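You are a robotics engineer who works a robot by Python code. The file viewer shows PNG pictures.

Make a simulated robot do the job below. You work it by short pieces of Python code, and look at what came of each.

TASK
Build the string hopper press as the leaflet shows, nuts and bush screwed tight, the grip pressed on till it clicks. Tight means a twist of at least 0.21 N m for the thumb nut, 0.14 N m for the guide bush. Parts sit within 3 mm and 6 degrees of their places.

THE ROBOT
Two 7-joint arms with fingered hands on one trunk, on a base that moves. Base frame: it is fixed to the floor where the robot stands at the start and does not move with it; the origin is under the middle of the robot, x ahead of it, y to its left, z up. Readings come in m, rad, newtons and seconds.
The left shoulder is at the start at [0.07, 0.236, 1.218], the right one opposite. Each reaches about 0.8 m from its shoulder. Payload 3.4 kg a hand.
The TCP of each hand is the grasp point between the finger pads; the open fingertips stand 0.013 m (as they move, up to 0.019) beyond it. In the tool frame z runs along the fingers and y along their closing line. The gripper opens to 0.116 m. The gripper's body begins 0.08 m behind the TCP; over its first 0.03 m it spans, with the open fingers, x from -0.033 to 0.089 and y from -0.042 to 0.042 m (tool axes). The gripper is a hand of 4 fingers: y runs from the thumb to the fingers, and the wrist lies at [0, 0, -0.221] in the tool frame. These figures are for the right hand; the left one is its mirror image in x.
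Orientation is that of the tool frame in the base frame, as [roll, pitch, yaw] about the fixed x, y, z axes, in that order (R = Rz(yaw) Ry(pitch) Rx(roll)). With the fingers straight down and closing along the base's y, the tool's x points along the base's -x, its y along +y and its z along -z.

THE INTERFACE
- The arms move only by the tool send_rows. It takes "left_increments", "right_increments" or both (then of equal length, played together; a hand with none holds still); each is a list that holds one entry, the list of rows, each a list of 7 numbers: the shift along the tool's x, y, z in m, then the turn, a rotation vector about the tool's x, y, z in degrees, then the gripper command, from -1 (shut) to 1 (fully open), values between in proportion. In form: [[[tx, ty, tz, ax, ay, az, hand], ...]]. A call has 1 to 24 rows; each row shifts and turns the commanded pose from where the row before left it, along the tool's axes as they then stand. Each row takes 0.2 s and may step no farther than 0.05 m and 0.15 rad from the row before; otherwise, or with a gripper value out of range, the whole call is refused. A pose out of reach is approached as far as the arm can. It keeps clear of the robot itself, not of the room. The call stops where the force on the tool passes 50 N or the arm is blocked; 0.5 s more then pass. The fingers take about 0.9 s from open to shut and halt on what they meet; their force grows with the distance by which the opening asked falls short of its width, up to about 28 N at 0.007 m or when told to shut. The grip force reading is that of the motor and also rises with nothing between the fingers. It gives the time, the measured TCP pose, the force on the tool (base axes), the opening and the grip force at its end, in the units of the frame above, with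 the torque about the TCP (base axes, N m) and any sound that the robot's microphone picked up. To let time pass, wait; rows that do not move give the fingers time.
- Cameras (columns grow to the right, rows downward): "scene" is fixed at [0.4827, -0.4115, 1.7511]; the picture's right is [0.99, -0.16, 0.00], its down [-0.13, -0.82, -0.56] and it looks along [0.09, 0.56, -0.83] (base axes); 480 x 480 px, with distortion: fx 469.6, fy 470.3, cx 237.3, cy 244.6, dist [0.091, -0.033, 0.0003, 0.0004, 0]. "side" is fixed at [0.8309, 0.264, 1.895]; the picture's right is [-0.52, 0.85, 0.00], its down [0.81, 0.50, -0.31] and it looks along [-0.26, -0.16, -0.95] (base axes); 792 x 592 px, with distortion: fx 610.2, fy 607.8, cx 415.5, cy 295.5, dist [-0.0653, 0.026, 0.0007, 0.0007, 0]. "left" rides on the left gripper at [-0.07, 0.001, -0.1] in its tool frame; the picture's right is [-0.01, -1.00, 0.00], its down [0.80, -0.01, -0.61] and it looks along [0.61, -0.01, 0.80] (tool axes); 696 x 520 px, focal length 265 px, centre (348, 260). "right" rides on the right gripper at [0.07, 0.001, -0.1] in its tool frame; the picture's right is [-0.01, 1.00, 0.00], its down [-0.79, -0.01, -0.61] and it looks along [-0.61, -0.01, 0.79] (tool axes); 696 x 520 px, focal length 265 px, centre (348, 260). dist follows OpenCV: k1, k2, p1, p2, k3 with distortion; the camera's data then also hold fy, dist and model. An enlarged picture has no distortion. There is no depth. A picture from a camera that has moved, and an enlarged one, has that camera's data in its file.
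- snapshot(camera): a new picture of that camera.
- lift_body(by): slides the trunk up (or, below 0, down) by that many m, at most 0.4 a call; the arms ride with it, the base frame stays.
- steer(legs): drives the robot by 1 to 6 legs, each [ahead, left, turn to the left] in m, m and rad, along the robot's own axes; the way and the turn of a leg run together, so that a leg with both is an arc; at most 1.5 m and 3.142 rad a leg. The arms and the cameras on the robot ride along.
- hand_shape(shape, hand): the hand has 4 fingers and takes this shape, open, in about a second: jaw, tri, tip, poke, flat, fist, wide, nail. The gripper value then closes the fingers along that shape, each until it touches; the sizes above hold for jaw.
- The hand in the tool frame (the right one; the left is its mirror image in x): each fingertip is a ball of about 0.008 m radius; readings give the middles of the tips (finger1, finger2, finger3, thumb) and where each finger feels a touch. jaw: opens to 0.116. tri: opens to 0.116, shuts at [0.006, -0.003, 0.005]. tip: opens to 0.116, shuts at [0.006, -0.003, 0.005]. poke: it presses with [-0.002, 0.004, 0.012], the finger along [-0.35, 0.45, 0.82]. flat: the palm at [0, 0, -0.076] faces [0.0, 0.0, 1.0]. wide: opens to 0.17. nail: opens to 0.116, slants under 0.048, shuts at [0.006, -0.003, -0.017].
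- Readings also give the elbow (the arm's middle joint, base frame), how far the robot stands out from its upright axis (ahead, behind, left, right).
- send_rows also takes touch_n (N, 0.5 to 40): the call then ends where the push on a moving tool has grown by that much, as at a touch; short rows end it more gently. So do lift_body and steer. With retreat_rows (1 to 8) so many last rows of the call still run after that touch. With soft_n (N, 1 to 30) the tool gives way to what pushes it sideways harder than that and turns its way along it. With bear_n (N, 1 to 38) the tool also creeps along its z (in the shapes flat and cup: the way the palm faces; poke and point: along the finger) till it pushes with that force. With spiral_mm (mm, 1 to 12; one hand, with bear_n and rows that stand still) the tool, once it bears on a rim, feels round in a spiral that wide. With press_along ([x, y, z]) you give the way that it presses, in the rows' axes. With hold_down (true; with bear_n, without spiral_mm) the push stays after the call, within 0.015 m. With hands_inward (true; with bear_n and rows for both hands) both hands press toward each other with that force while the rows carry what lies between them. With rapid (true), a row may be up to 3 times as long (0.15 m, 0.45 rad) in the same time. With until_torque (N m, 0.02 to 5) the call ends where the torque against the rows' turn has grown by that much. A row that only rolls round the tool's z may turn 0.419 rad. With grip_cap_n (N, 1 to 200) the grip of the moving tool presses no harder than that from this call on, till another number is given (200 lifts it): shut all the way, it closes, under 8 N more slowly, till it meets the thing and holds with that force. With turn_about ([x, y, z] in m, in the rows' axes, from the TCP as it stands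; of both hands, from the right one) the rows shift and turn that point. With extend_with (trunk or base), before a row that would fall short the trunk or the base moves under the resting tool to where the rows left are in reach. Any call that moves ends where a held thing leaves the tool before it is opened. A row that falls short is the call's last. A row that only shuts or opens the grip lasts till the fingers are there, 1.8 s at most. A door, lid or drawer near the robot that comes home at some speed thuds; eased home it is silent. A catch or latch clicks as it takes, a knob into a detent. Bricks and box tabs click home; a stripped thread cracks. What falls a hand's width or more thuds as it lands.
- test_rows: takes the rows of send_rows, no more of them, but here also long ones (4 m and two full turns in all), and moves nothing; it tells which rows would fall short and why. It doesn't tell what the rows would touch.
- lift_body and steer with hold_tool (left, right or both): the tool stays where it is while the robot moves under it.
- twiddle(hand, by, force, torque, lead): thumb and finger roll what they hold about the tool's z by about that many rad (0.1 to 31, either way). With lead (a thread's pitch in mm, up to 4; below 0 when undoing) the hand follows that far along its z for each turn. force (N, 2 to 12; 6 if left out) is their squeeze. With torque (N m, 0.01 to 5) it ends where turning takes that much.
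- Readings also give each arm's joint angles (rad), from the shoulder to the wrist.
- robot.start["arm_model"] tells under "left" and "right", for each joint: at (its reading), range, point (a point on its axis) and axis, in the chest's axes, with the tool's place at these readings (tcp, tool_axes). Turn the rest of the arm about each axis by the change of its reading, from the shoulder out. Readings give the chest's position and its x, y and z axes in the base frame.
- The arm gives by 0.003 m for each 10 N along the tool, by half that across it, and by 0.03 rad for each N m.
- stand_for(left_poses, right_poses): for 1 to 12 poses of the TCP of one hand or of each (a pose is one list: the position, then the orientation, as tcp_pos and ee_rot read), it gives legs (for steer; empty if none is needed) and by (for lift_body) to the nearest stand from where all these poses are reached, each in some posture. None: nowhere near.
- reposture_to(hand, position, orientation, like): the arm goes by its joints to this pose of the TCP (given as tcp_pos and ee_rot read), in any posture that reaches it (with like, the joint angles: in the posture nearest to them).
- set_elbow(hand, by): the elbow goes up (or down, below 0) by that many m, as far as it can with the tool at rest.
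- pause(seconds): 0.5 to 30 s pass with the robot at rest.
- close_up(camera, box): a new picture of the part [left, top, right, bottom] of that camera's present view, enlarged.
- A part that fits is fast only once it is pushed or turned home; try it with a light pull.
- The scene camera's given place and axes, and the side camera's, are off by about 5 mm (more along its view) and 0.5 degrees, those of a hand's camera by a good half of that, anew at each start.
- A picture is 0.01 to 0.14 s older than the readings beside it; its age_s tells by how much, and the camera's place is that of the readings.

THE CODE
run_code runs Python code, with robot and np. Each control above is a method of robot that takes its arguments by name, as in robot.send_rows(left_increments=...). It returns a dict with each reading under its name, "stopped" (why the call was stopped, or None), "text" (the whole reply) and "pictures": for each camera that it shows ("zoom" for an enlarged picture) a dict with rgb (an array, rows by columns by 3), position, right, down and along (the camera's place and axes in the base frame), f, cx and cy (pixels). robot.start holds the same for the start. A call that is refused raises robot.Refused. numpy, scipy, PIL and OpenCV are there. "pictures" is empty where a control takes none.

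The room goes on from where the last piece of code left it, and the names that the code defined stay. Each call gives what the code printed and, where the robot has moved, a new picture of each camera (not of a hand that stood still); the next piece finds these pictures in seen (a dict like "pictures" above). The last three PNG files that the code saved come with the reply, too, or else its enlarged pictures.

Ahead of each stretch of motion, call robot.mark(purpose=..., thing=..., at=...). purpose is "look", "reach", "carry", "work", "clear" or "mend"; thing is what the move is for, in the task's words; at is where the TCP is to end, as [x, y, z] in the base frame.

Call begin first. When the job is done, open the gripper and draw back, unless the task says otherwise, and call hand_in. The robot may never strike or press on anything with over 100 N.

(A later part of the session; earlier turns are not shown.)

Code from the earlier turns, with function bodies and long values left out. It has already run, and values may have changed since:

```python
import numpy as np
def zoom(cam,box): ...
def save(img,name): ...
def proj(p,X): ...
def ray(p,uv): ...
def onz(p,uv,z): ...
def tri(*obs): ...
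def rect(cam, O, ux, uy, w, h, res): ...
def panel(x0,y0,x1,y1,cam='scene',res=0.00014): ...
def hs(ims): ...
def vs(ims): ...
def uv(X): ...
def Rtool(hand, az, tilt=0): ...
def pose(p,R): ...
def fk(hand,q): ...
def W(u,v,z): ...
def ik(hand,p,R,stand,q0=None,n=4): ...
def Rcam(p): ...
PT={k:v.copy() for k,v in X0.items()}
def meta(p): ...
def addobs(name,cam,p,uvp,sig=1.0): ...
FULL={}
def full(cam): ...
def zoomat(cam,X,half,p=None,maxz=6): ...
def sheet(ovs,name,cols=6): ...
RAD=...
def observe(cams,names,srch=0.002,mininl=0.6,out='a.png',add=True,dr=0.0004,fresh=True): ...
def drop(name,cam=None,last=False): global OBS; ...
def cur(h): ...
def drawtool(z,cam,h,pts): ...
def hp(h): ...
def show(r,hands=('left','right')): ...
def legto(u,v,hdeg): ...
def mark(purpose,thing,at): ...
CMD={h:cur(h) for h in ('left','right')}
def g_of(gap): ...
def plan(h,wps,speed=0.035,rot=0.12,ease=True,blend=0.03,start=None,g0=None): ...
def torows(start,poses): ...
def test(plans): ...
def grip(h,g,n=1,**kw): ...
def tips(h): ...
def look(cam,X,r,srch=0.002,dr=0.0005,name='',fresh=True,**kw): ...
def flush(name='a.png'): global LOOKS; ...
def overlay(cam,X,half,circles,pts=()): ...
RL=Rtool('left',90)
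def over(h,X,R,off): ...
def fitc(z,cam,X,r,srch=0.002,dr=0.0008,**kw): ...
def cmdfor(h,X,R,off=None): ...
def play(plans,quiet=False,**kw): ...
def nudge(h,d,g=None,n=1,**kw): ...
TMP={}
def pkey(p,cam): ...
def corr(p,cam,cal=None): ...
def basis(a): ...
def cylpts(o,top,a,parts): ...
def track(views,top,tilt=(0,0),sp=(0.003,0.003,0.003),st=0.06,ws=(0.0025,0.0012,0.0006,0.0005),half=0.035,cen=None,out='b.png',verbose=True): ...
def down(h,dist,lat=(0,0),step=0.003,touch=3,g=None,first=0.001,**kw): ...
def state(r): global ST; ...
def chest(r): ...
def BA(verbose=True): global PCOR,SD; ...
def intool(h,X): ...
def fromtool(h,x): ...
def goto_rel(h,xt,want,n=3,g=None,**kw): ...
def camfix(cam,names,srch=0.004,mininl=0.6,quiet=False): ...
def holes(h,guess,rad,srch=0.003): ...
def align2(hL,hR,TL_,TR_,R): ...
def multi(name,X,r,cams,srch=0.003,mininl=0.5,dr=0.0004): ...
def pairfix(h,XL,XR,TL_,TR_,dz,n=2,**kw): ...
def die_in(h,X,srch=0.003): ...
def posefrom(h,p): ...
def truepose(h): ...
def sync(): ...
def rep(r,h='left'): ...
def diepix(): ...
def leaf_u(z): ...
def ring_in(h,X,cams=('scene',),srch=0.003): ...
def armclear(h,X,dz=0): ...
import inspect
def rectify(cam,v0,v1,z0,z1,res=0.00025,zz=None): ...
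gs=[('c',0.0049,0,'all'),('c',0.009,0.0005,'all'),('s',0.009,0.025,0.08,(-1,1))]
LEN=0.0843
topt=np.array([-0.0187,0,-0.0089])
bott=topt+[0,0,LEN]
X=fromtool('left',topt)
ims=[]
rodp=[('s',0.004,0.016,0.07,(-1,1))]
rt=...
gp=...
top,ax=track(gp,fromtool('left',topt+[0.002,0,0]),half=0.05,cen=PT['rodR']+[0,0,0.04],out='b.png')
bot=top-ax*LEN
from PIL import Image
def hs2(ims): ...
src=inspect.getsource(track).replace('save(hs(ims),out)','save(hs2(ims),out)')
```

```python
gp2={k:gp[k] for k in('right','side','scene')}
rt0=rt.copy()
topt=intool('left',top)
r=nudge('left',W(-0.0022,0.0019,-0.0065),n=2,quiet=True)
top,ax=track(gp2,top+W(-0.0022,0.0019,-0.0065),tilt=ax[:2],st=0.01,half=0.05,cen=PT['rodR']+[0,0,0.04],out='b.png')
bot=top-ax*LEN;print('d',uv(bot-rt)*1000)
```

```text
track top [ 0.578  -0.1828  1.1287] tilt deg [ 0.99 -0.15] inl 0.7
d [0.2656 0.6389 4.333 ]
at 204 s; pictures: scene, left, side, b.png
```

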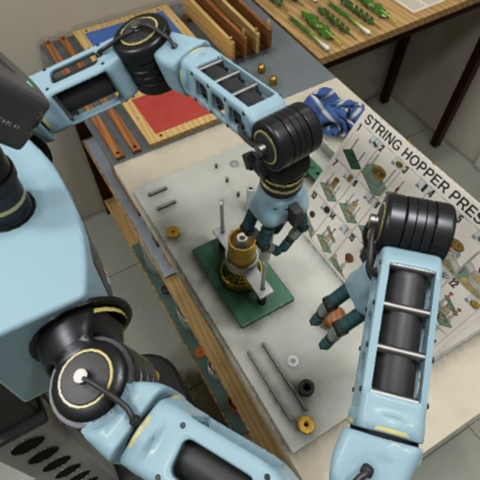

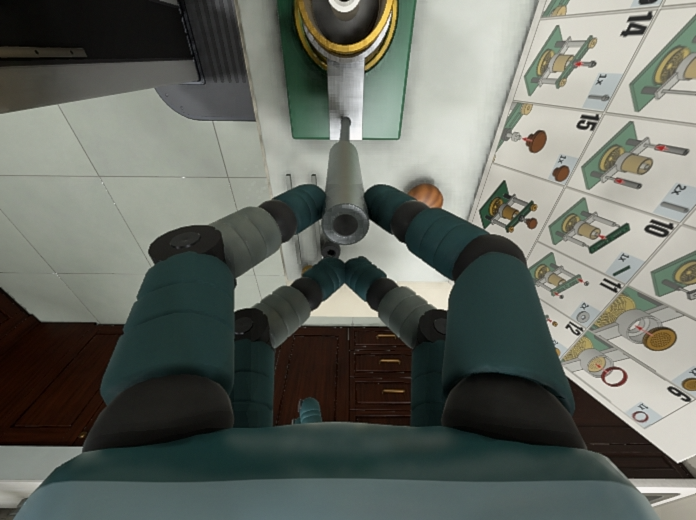

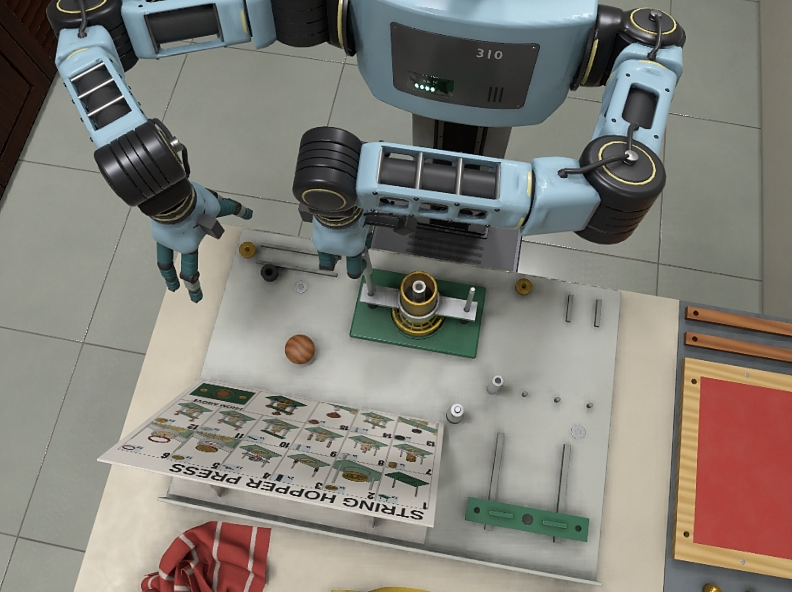

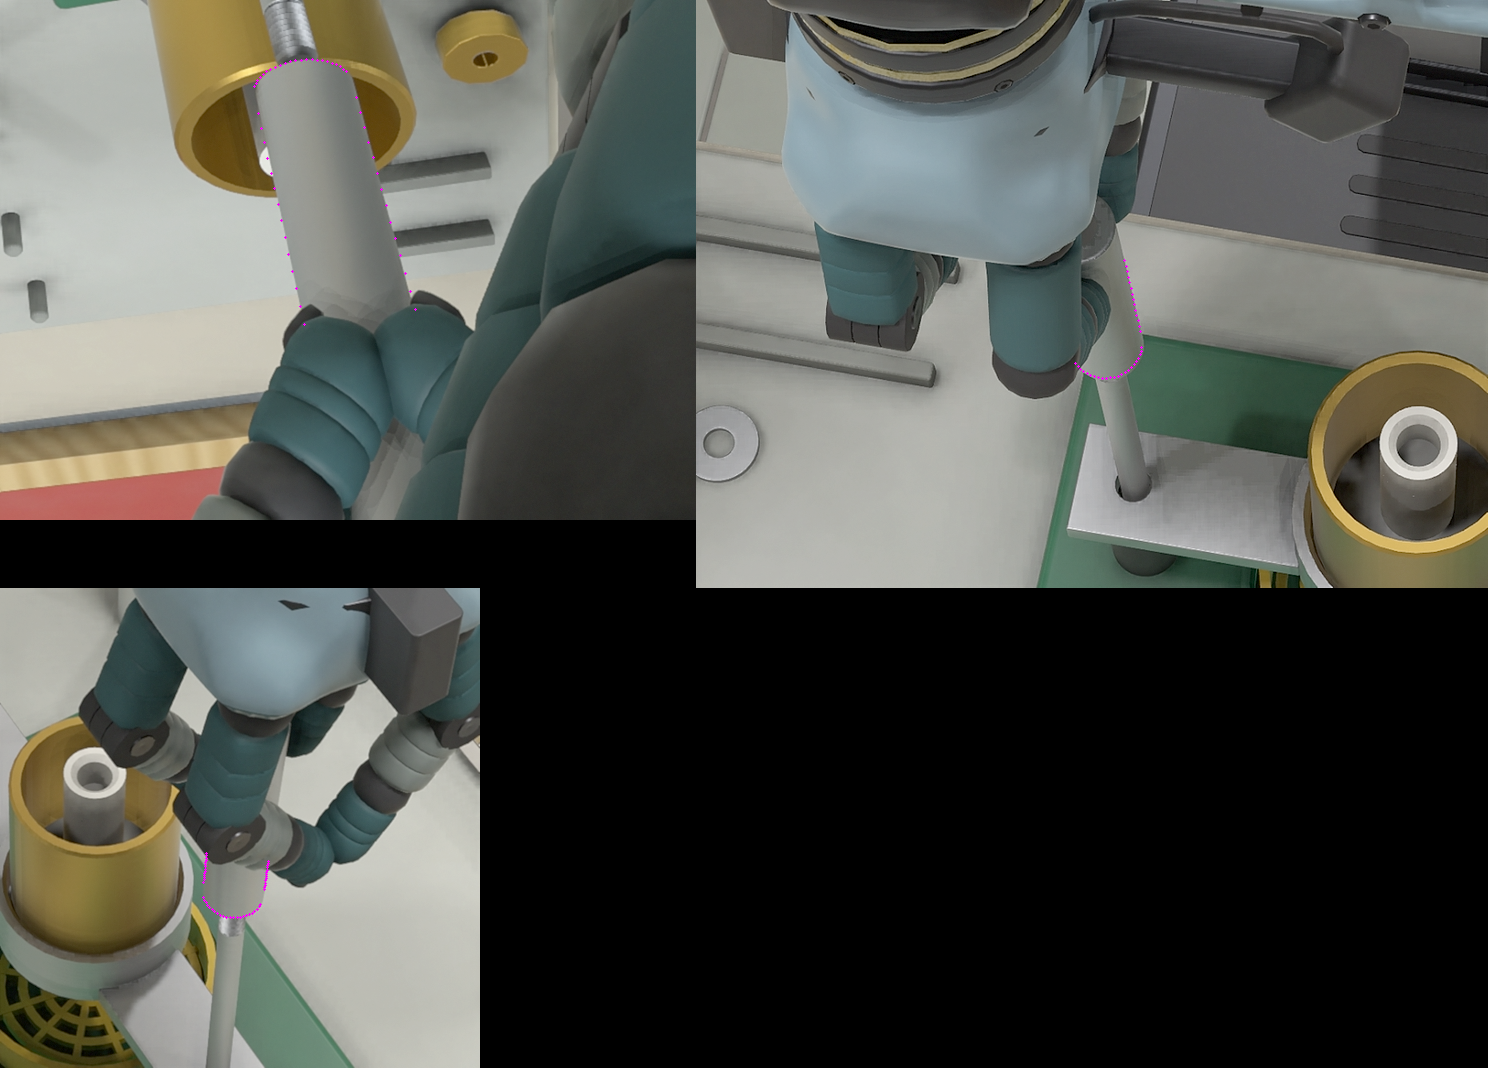

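```python
z0=CMD['left'][0][2]
r=down('left',0.026,lat=(-0.0003,-0.0004),step=0.004,touch=3)
print(z0-CMD['left'][0][2])
```

```text
t=206.3 stopped=stopped in row 8 (left hand): the force on the tool changed by as much as was asked; the commanded pose now lies on the row's line, as far along as the tool got
 left uvz=[ 0.5762 -0.1992  1.0998] lean=[-0.38 -0.23] F=[-0.9  0.7 -1.3] M=[0.02 0.02 0.01] gap=0.0091 gf=5.8 q=[ 1.83 -0.05 -1.5   1.42 -1.32  1.66  1.5 ]
 left_touch: [[-0.0161, 0.0088, 0.0046], -, -, [-0.0172, -0.0094, 0.0042]]
 left joints allow a turn about the tool's z of: [4.363, -1.571]
 stopped in row 8 (left hand): the force on the tool changed by as much as was asked; the commanded pose now lies on the row's line, as far along as the tool got
 err left [-0.1  0.7  8.3] [-0.12  0.27 -0.04]
0.016713789870122175
at 206 s; pictures: scene, left, side
```

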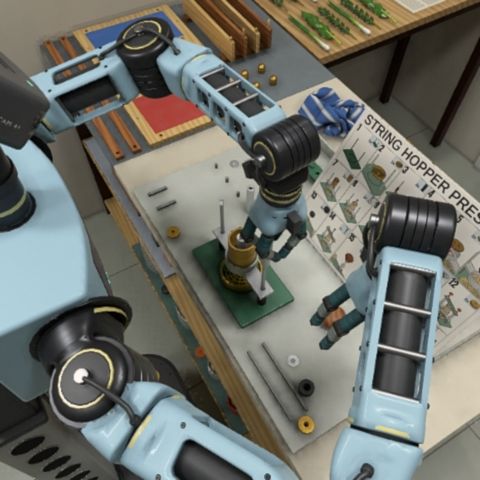

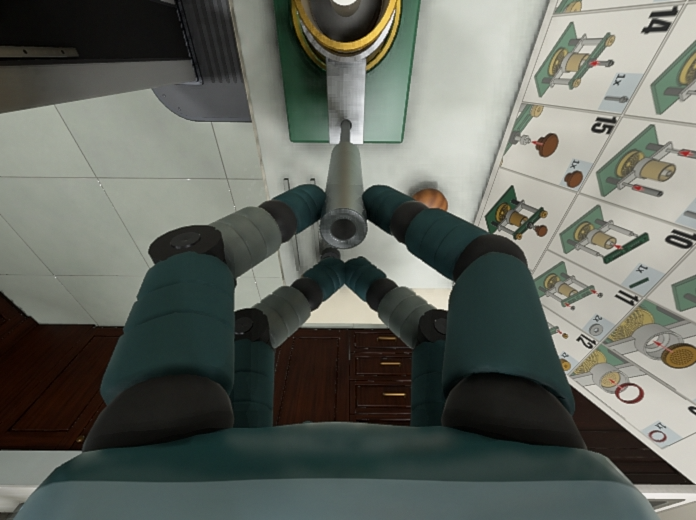

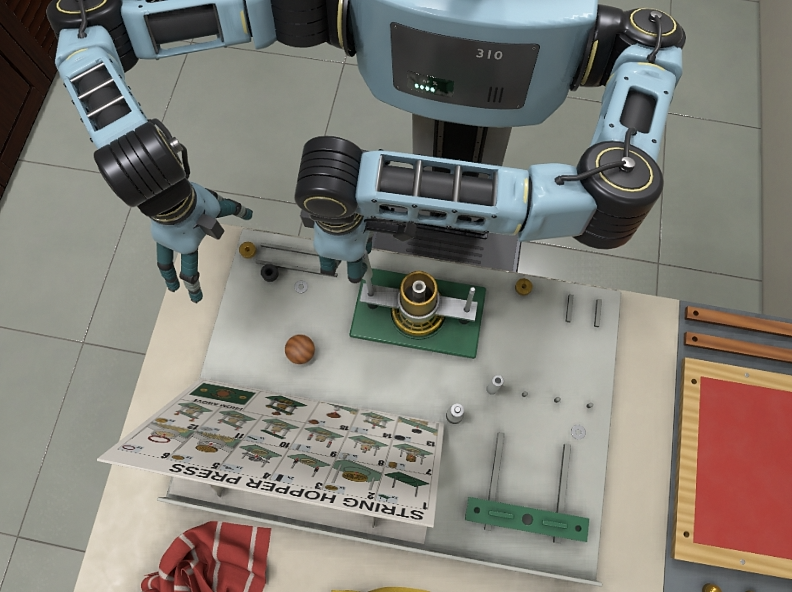

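```python
top,ax=track(gp,top+W(-0.001,-0.0004,-0.0155),tilt=ax[:2],st=0.02,half=0.05,cen=PT['rodR']+[0,0,0.03],out='b.png')
bot=top-ax*LEN;print('d',uv(bot-rt)*1000,intool('left',top))
```

```text
track top [ 0.5766 -0.1839  1.1123] tilt deg [-0.21 -0.78] inl 0.55
d [  0.6282   0.5108 -12.084 ] [-0.0167  0.0001 -0.0115]
at 206 s; pictures: b.png
```

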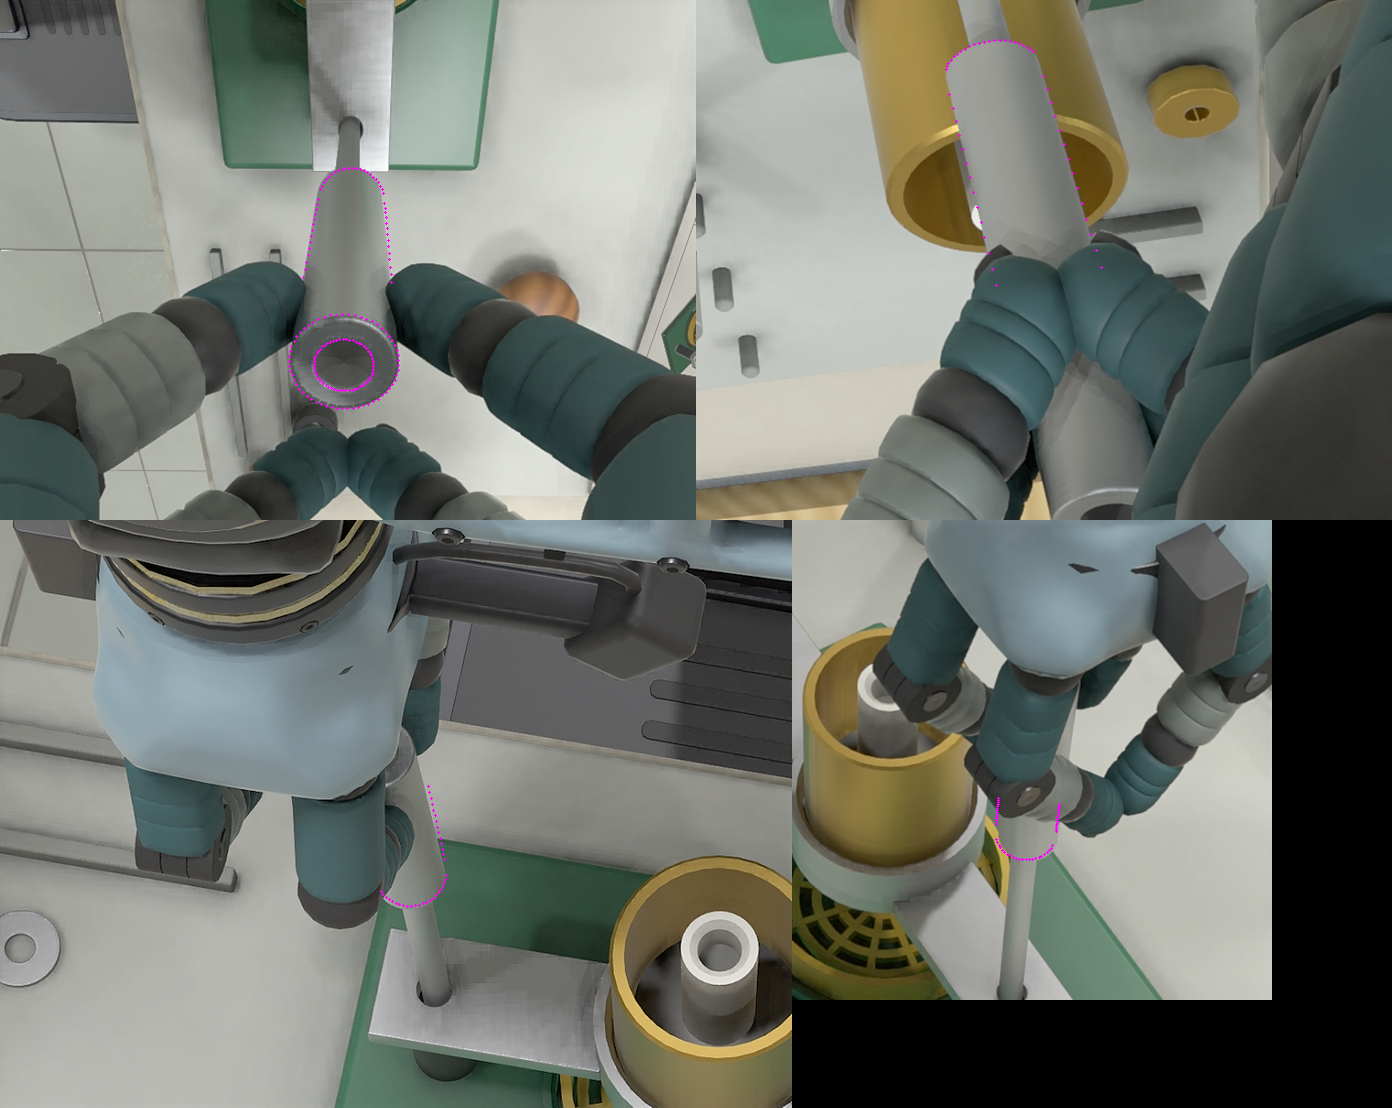

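```python
p,R=CMD['left'];z0=p[2]
ds=[0.001,0.004,0.009,0.018,0.032,0.048,0.064,0.078,0.087,0.092,0.0945]
r=play({'left':[(p+W(-0.0006,-0.0003*(d<0.01),-d),R,-1) for d in ds]},soft_n=2.5)
print(z0-CMD['left'][0][2])
top,ax=track({'left':gp['left'][:2],'right':[('s',0.009,0.03,0.08,(-1,1)),('c',0.009,LEN-0.0005,'near')]},fromtool('left',[-0.0167,0,-0.0115]),st=0.02,half=0.05,cen=PT['rodR']+[0,0,-0.05],out='b.png')
```

```text
t=208.9 stopped=None
 left uvz=[ 0.5758 -0.1886  1.0047] lean=[-0.32  0.17] F=[0.1 5.7 1.5] M=[ 0.05  0.04 -0.01] gap=0.0073 gf=10.0 q=[ 1.69 -0.01 -1.65  1.52 -1.45  1.5   1.53]
 left_touch: [[-0.0139, 0.0028, 0.0017], -, -, [-0.0135, -0.0046, 0.0026]]
 left joints allow a turn about the tool's z of: [4.538, -1.396]
 err left [-0.3 12.  -1.6] [ 0.27  0.07 -0.09]
0.09369329627362855
track top [ 0.5744 -0.1743  1.0176] tilt deg [0.43 0.25] inl 0.25
at 209 s; pictures: scene, left, side, b.png
```

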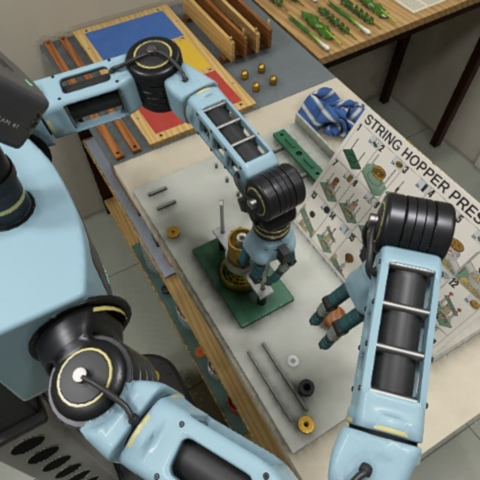

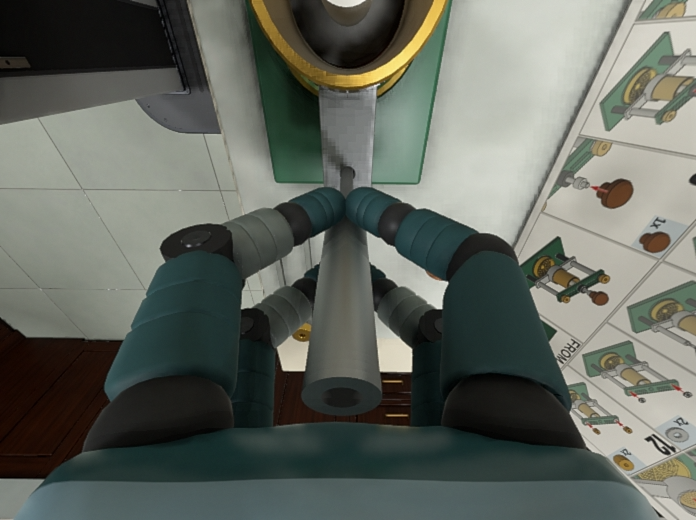

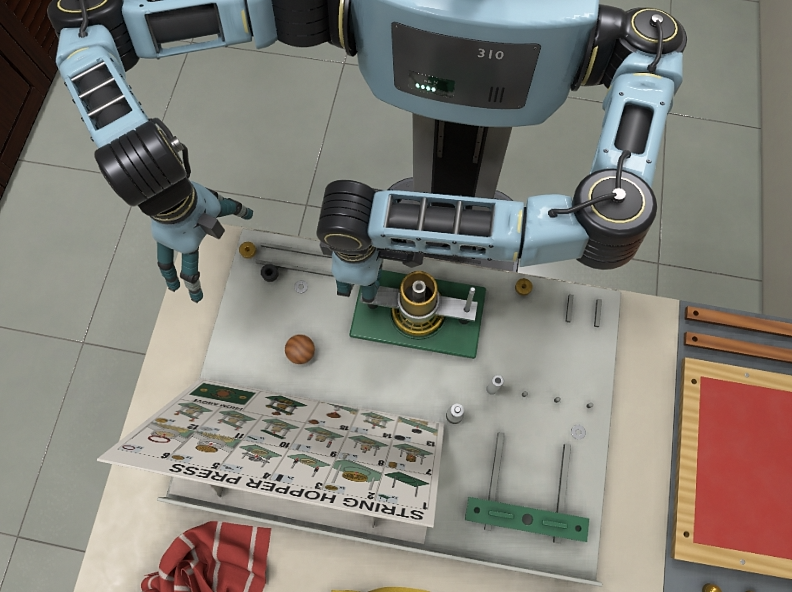

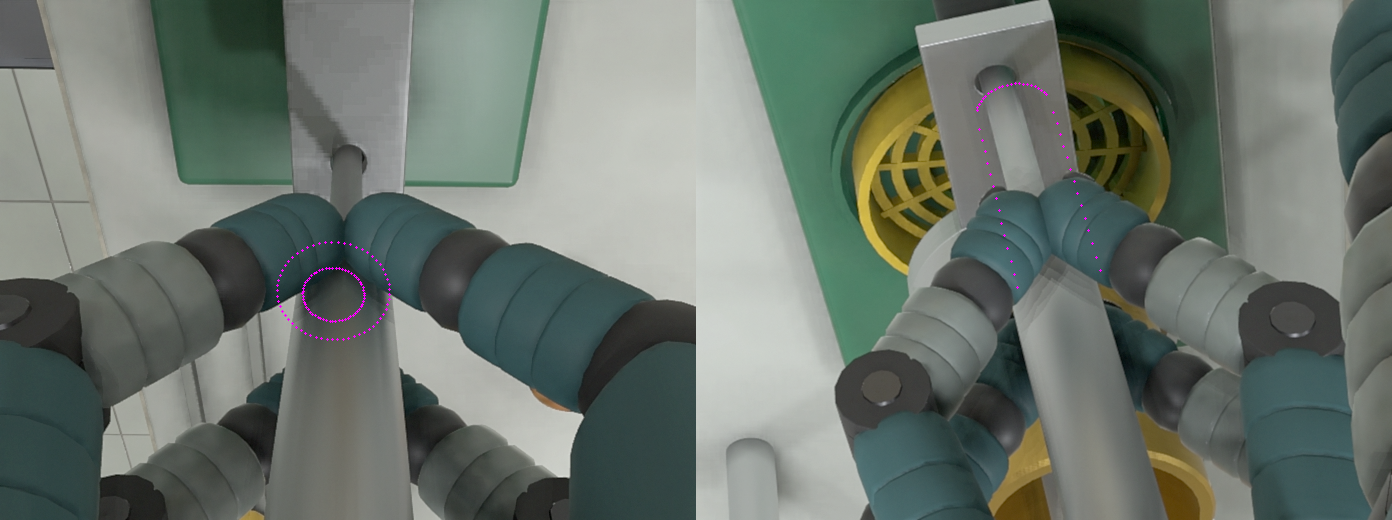

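```python
print(r['text'][:1500])
LOOKS=[]
top,ax=track({'left':[('c',0.0049,0,'all'),('c',0.009,0.0005,'all'),('s',0.009,0.005,0.05,(-1,1))]},np.r_[PT['rodR'][:2],1.076],st=0.02,half=0.05,sp=(0.003,0.003,0.006),ws=(0.004,0.002,0.001,0.0005),cen=PT['rodR']+[0,0,0.02],out='b.png')
print(intool('left',top))
for k in ['rodL','piston2','barrel2']:
    multi(k,PT[k],RAD[k],['side','scene'])
flush('a.png')
save(hs([overlay('right',PT['rodR']+[0,0,-0.02],0.07,[(PT['rodR'],0.003)]),overlay('scene',PT['rodR']+[0,0,-0.02],0.09,[(PT['rodR'],0.003)])]),'c.png')
```

```text
time: 208.9
left_tcp_pos: [0.605, 0.0331, 1.0047]
left_ee_rot: [3.136, 0.003, -1.195]
left_force: [-2.0, 5.3, 1.5]
left_moment: [0.03, 0.05, -0.01]
left_finger_gap: 0.0073
left_grasp_force: 10.0
left_shape: jaw
left_fingertips: [[-0.0191, 0.0055, 0.0009], [0.0188, 0.0047, 0.0042], [0.0189, -0.006, 0.0042], [-0.019, -0.008, 0.0019]]
left_touch: [[-0.0139, 0.0028, 0.0017], -, -, [-0.0135, -0.0046, 0.0026]]
left_joint angles: [1.686, -0.012, -1.649, 1.52, -1.449, 1.501, 1.534]
left_elbow: [0.4564, 0.2955, 1.2477]
right_tcp_pos: [0.7087, -0.1406, 1.1254]
right_ee_rot: [-3.138, 0.003, -1.462]
right_force: [0.1, -0.2, 0.2]
right_moment: [-0.01, -0.02, 0.02]
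right_finger_gap: 0.116
right_grasp_force: 0.1
right_shape: jaw
right_fingertips: [[0.0189, 0.0668, 0.0051], [-0.0191, 0.0663, 0.0053], [-0.0192, -0.0668, 0.0054], [0.0183, -0.0664, 0.0056]]
right_joint angles: [1.815, 1.187, -1.438, 1.937, -1.354, 1.864, 1.047]
right_elbow: [0.5637, -0.3917, 1.2539]
left joints allow a turn about the tool's z of: [4.538, -1.396]
trunk travel left (down, up): [-0.725, 0.215]
robot x, y, heading: [0.2097, -0.0176, 0.37]
stands out: [0.502, 0.263, 0.289, 0.546]
chest position: [0.2132, -0.015, 1.2176]
chest axes: [[0.9335, 0.3586, -0.0025], [-0.3586, 0.9335, 0.0003], [0.0024, 0.0006, 1.0]]
track top [ 0.5759 -0.1834  1.0747] tilt deg [-0.04  0.09] inl 0.67
[-0.0069 -0.0004 -0.0676]
   rodL side [ 0.5758 -0.0234  1.039 ] 2.97 0.93
   rodL scene [ 0.5759 -0.0233  1.039 ] 2.99 0.72
  rodL tri [ 0.5758 -0.0234  1.0391] [0.0, 0.0]
   piston2 side [ 0.5763 -0.1032  1.0098] 10.02 0.98
   piston2 scene [ 0.5763 -0.1034  1.0098] 10.1 0.74
  piston2 tri [ 0.5763 -0.1033  1.0096] [0.0, 0.0]
   barrel2 side [ 0.5766 -0.1035  1.0037] 24.39 1.0
   barrel2 scene [ 0.5766 -0.1035  1.0037] 24.24 0.61
  barrel2 tri [ 0.5766 -0.1035  1.0037] [0.0, 0.0]
at 209 s; pictures: b.png, a.png, c.png
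```

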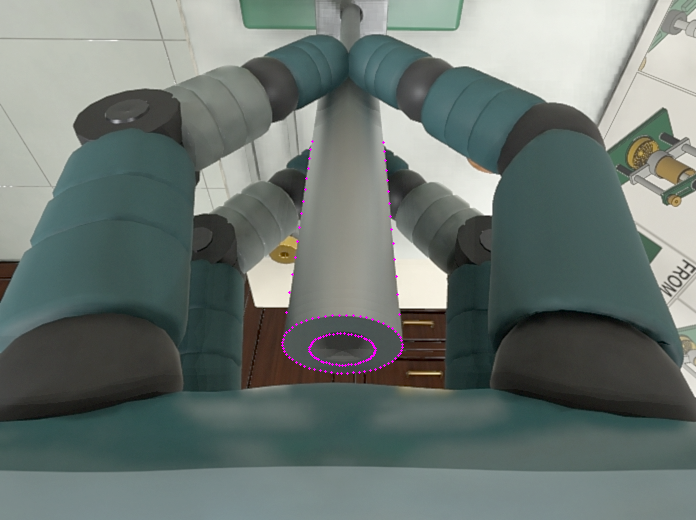

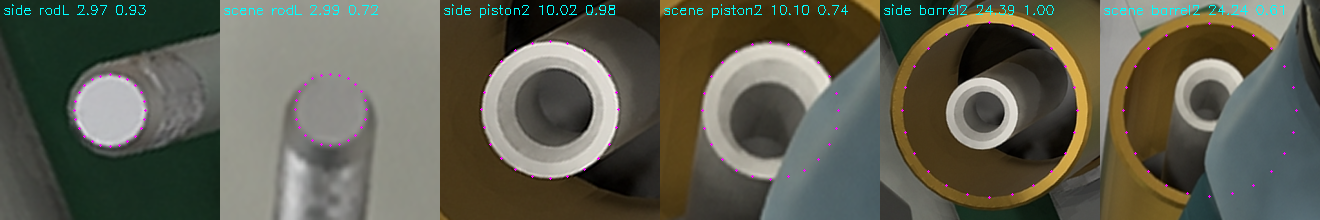

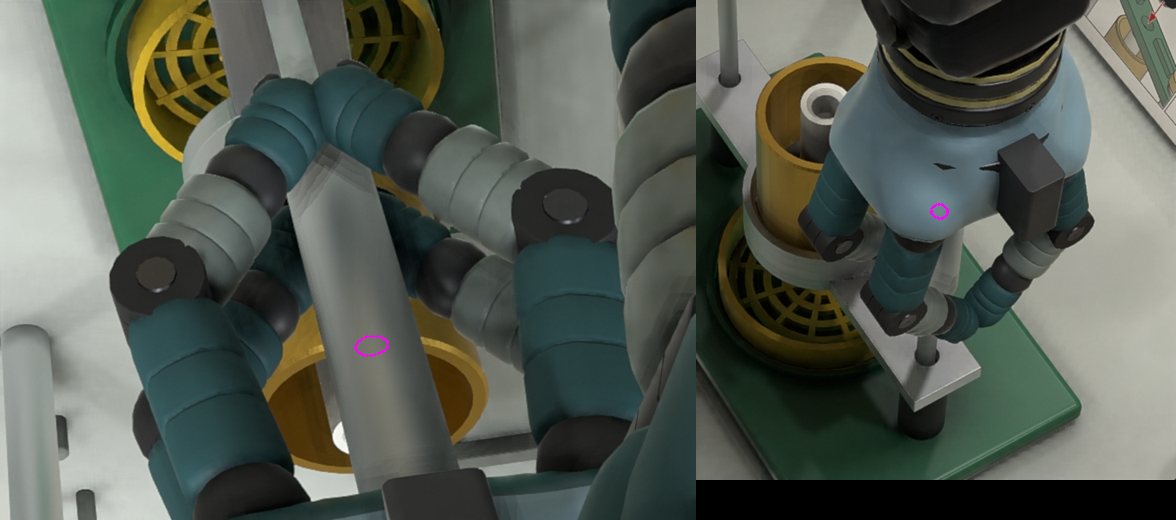

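```python
p,R=CMD['left'];z0=p[2]
mark('mend','grey spacer',p-[0,0,0.032])
ds=[0.002,0.007,0.015,0.023,0.029,0.032]
r=play({'left':[(p+W(0,0.0005,-d),R,-1) for d in ds]},soft_n=3,touch_n=8)
print(z0-CMD['left'][0][2])
```

```text
t=210.9 stopped=None
 left uvz=[ 0.5754 -0.1887  0.9747] lean=[-0.32  0.17] F=[-0.7  5.1  1.8] M=[0.04 0.01 0.02] gap=0.0043 gf=10.3 q=[ 1.64 -0.02 -1.7   1.52 -1.49  1.45  1.54]
 left_touch: [[-0.015, 0.0009, 0.0006], -, -, [-0.0168, -0.0022, 0.0018]]
 left joints allow a turn about the tool's z of: [4.538, -1.396]
 err left [ 0.1  0.8 -0.4] [-0.05  0.1   0.05]
0.030720743993922217
at 211 s; pictures: scene, left, side
```

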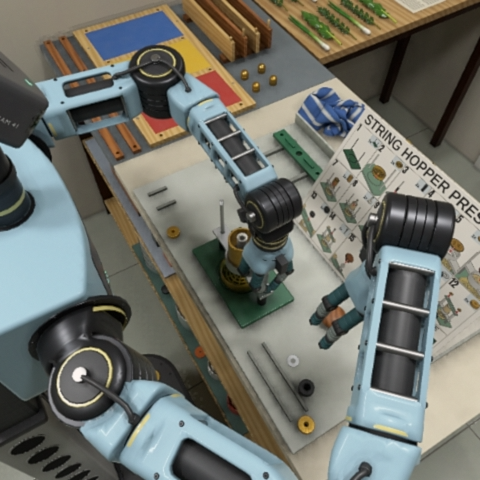

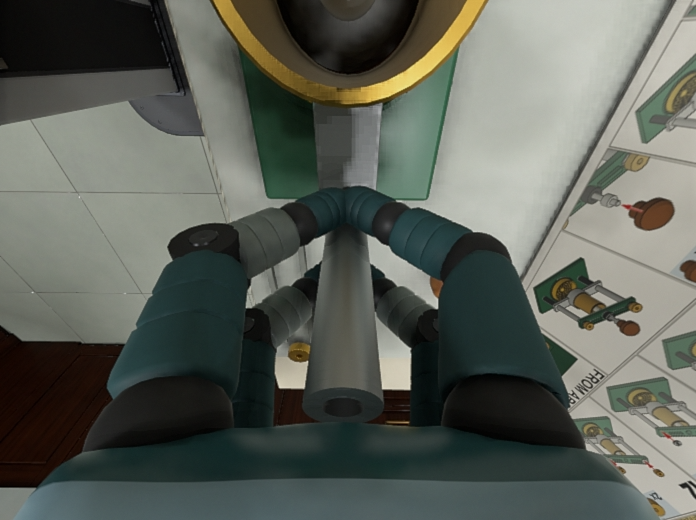

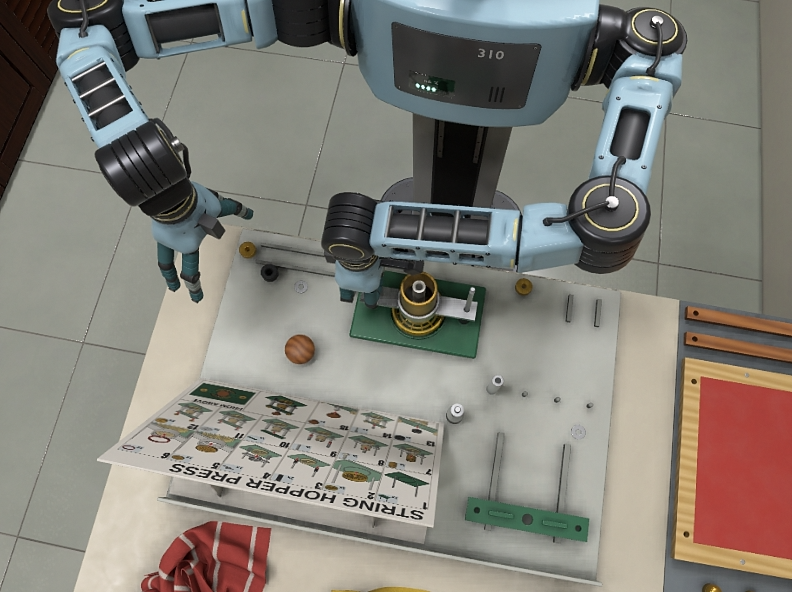

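```python
mark('clear','grey spacer',CMD['left'][0])
r=grip('left',g_of(0.04))
top,ax=track({'left':[('c',0.0049,0,'all'),('c',0.009,0.0005,'all'),('s',0.009,0.005,0.05,(-1,1))],'right':[('s',0.009,0.06,0.08,(-1,1)),('c',0.009,LEN-0.0005,'near')]},np.r_[PT['rodR'][:2],1.0163],st=0.02,half=0.05,sp=(0.003,0.003,0.003),cen=PT['rodR']+[0,0,-0.05],out='b.png')
```

```text
t=212.3 stopped=None
 left uvz=[ 0.5746 -0.1879  0.9736] lean=[-0.32  0.06] F=[-0.  -0.6 -0.2] M=[ 0.    0.   -0.01] gap=0.0402 gf=0.0 q=[ 1.64 -0.01 -1.7   1.52 -1.49  1.44  1.54]
 left_mean force: [-1.01, 1.63, 0.3]
 right_mean force: [-0.08, 0.21, -0.17]
 left joints allow a turn about the tool's z of: [4.538, -1.396]
 err left [-0.9  2.2 -2.8] [-0.18  0.13 -0.1 ]
track top [ 0.5759 -0.1833  1.0146] tilt deg [-0.8  -1.35] inl 0.68
at 212 s; pictures: scene, left, side, b.png
```

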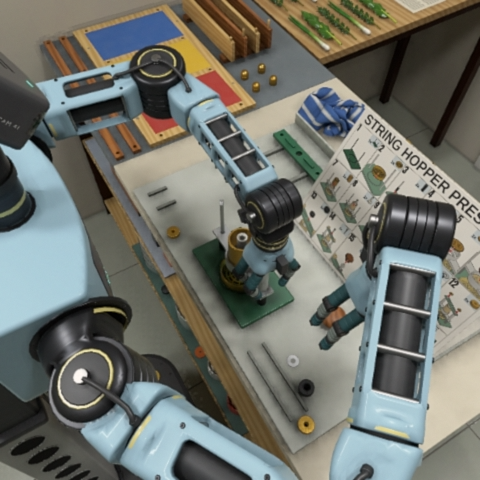

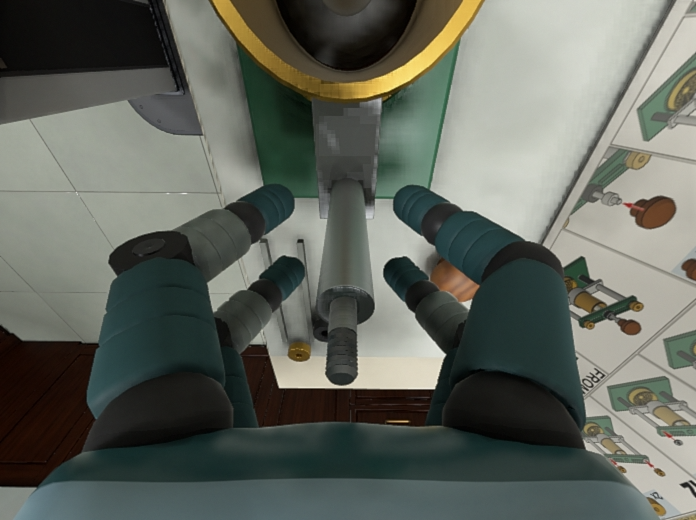

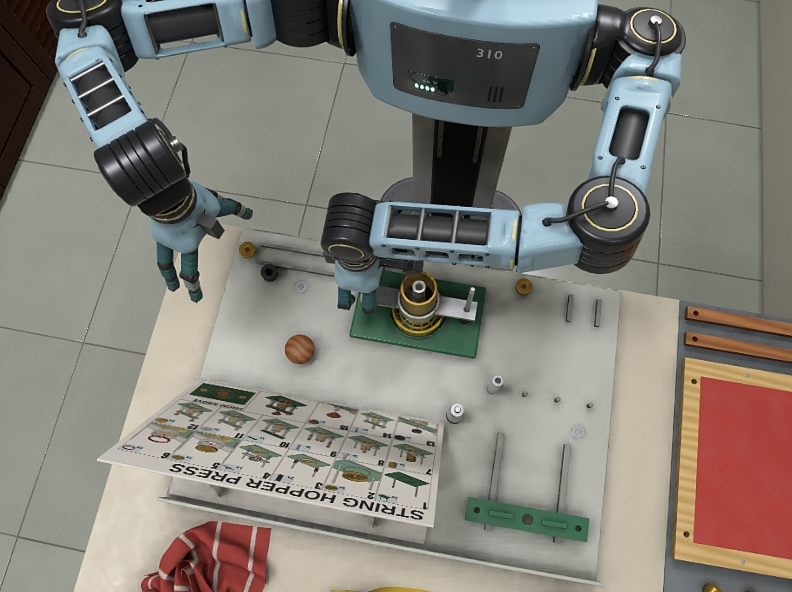

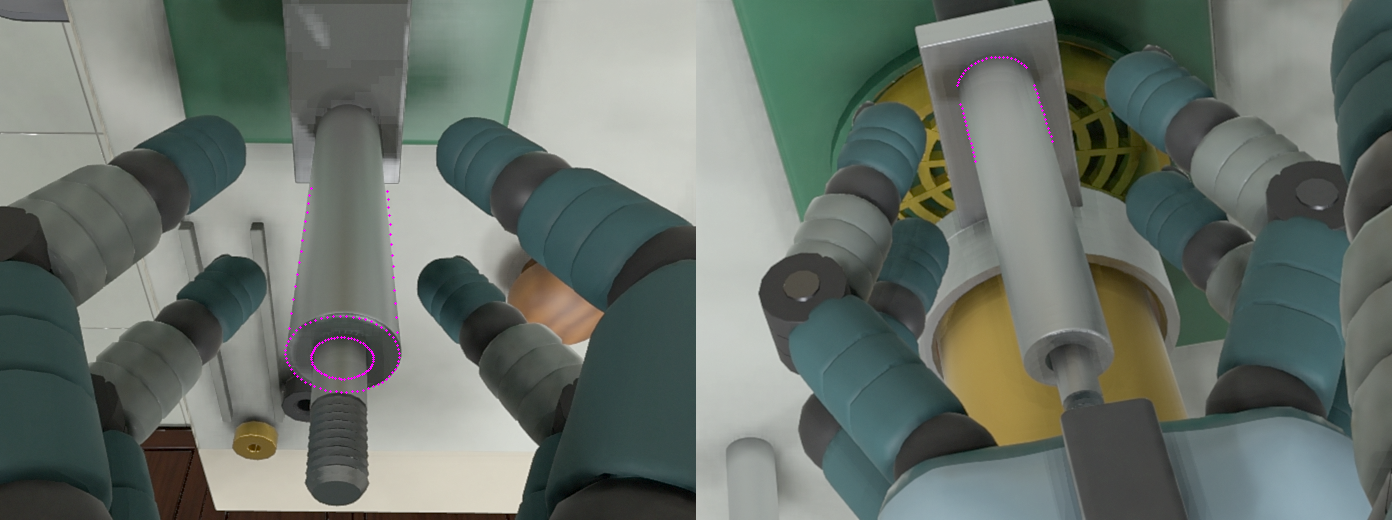

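```python
p,R=CMD['left']
T=cmdfor('left',PT['grey1']-[0,0,0.014],RL)
mark('reach','grey spacer',T)
pl=plan('left',[(np.r_[p[:2],1.08],RL,g_of(0.04)),(W(0.68,-0.02,1.075),RL,g_of(0.04)),(T+[0,0,0.06],RL,g_of(0.038)),(T,RL,g_of(0.034))],speed=0.034,blend=0.025)
for q in pl: print(uv(q[0]),end=' ')
r=play({'left':pl})
camfix('left',['washL','brL','brC','brR','nutL','spindle'])
top,ax=track({'left':gs},PT['grey1'],sp=(0.003,0.003,0.0005),st=0.02,half=0.03)
print(intool('left',top),intool('left',PT['grey1']))
```

```text
[ 0.5751 -0.1893  0.9911] [ 0.5751 -0.1893  1.025 ] [ 0.5752 -0.1891  1.0587] [ 0.5826 -0.1771  1.0781] [ 0.5997 -0.1496  1.0788] [ 0.6175 -0.1208  1.078 ] [ 0.6353 -0.092   1.0771] [ 0.6532 -0.0633  1.0763] [ 0.6707 -0.0347  1.0749] [ 0.6807 -0.0121  1.0597] [0.683  0.0046 1.0307] [0.6848 0.0189 1.0006] [0.6853 0.0231 0.9678] [0.6853 0.0231 0.9458] [0.6853 0.0231 0.9373] t=216.5 stopped=None
 left uvz=[0.6869 0.0224 0.9357] lean=[ 0.15 -0.17] F=[-0.2  0.2 -0.6] M=[-0.01  0.   -0.03] gap=0.0356 gf=0.1 q=[ 1.53  0.57 -1.7   1.6  -1.61  1.42  1.04]
 left joints allow a turn about the tool's z of: [4.014, -1.92]
 err left [ 1.6 -0.7 -1.6] [-0.17 -0.15 -0.14]
camfix: nothing
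track top [0.685  0.0433 0.9463] tilt deg [-0.   -0.65] inl 0.75
[-0.0203  0.0015 -0.0091] [-0.0191  0.0011 -0.0092]
at 216 s; pictures: scene, left, side, b.png
```

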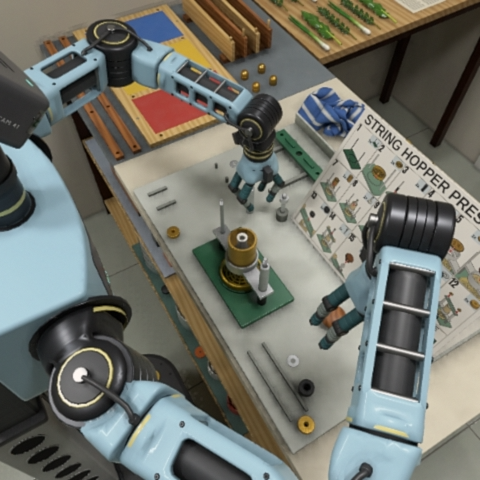

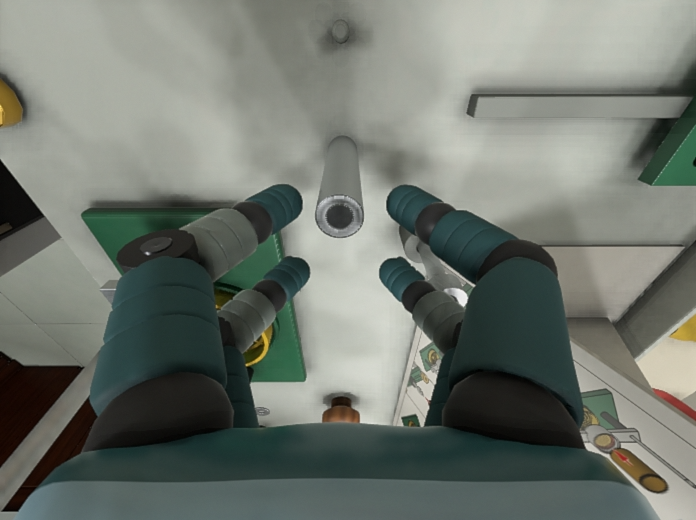

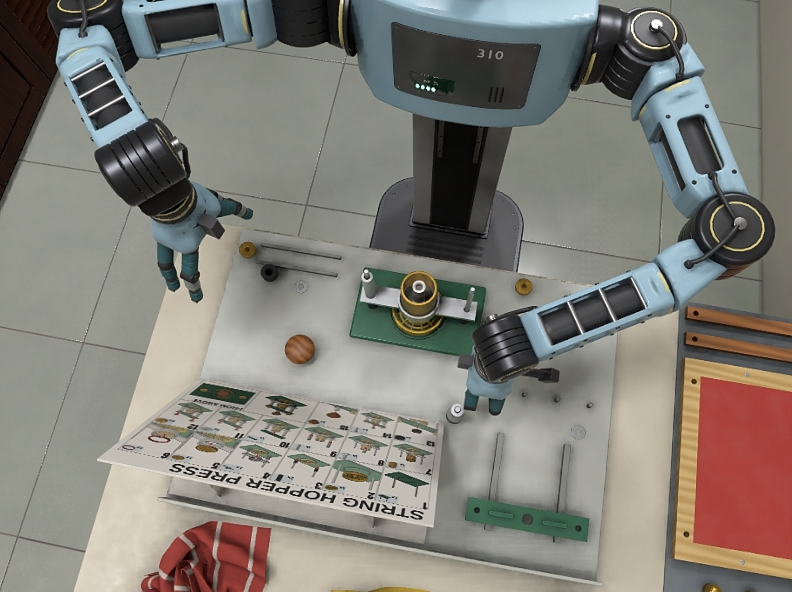

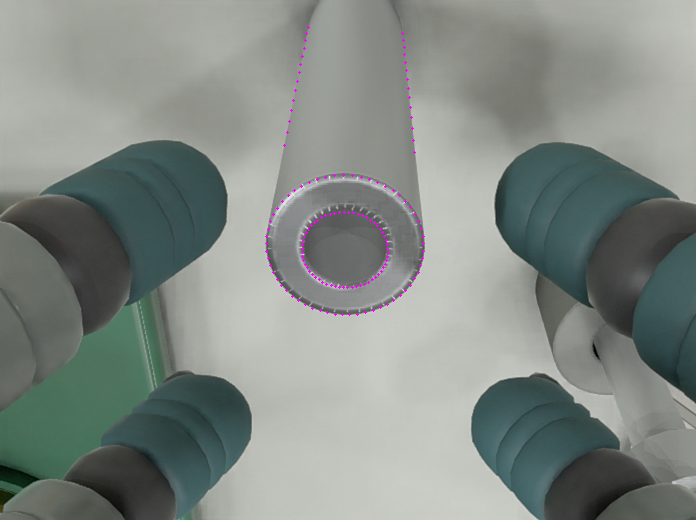

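```python
xt=intool('left',top);want=np.array([-0.0197,0.0003,xt[2]])
r=goto_rel('left',xt,want,n=1,g=g_of(0.026),grip_cap_n=10,quiet=True)
r=grip('left',-1,grip_cap_n=10)
top,ax=track({'left':gs},PT['grey1'],sp=(0.003,0.003,0.0005),st=0.02,half=0.03)
topt=intool('left',top);print(topt)
```

```text
t=218.4 stopped=None
 left uvz=[0.6843 0.0208 0.9377] lean=[ 0.15 -0.17] F=[ 0.3 -0.6  0.1] M=[-0.02  0.01  0.  ] gap=0.0071 gf=4.3 q=[ 1.53  0.57 -1.7   1.61 -1.61  1.42  1.04]
 left_mean force: [-0.05, -0.25, 0.41]
 left_touch: [[-0.0202, 0.0107, 0.0053], -, -, [-0.0203, -0.0082, 0.0055]]
 right_mean force: [-0.18, 0.17, -0.11]
 left joints allow a turn about the tool's z of: [4.014, -1.92]
 err left [-0.8  0.3 -0.1] [ 0.08  0.06 -0.04]
track top [0.684  0.0419 0.9463] tilt deg [-0.52  0.28] inl 0.79
[-0.0213  0.0011 -0.0087]
at 218 s; pictures: scene, left, side, b.png
```

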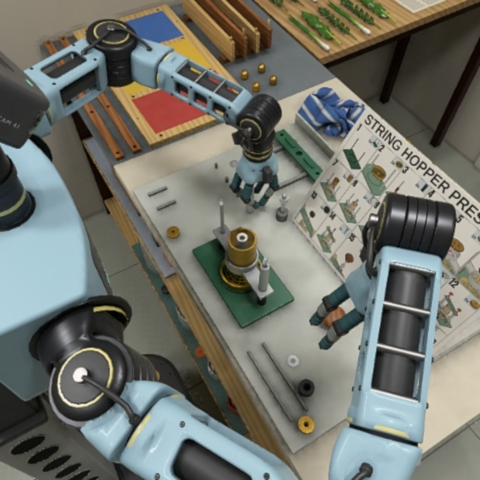

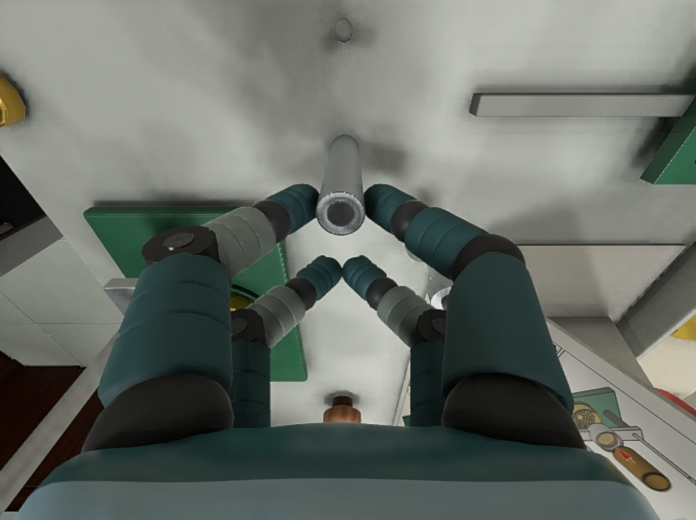

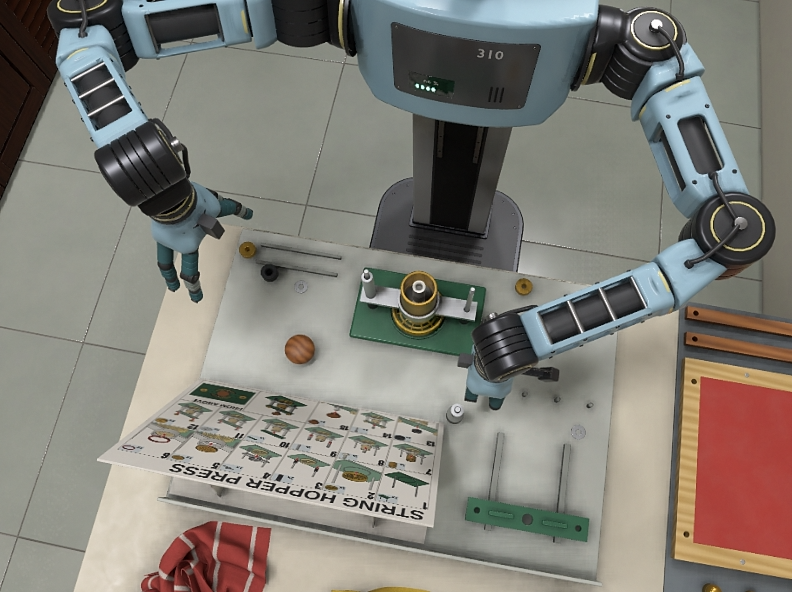

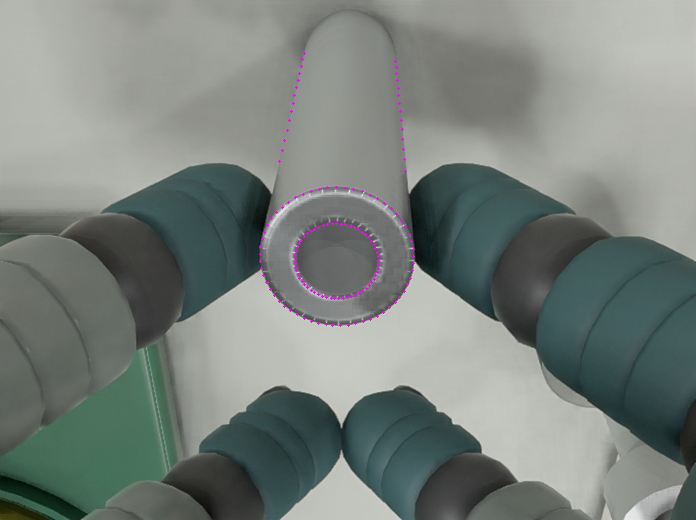

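```python
mark('mend','grey spacer',CMD['left'][0])
r=grip('left',g_of(0.025),quiet=True)
top,ax=track({'left':gs},PT['grey1'],sp=(0.003,0.003,0.0005),st=0.02,half=0.03)
xt=intool('left',top);print(xt)
r=goto_rel('left',xt,[-0.019,xt[1]*0.5,xt[2]],n=1,quiet=True)
top,ax=track({'left':gs},PT['grey1'],sp=(0.003,0.003,0.0005),st=0.02,half=0.03)
xt=intool('left',top);print(xt)
if abs(xt[0]+0.019)<0.0009:
    r=grip('left',-1,grip_cap_n=10)
    top,ax=track({'left':gs},PT['grey1'],sp=(0.003,0.003,0.0005),st=0.02,half=0.03)
    topt=intool('left',top);print(topt)
```

```text
track top [0.6849 0.0409 0.9464] tilt deg [ 0.07 -0.34] inl 0.79
[-0.0203  0.0001 -0.0087]
track top [0.6859 0.042  0.9448] tilt deg [ 0.06 -0.51] inl 0.76
[-0.0191  0.     -0.009 ]
t=221.5 stopped=None
 left uvz=[0.6849 0.0216 0.9362] lean=[ 0.15 -0.17] F=[-0.6  0.   0.3] M=[0.02 0.02 0.05] gap=0.01 gf=4.8 q=[ 1.53  0.57 -1.7   1.61 -1.61  1.42  1.04]
 left_mean force: [0.19, -0.19, 0.46]
 left_touch: [[-0.0206, 0.0095, 0.0049], -, -, [-0.0205, -0.0085, 0.0042]]
 right_mean force: [0.1, 0.09, -0.04]
 left joints allow a turn about the tool's z of: [4.014, -1.92]
 err left [-1.  -1.2  0.4] [0.01 0.06 0.06]
track top [0.6858 0.0421 0.9459] tilt deg [0.35 0.05] inl 0.77
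[-0.02   -0.0001 -0.0089]
at 221 s; pictures: scene, side, b.png
```

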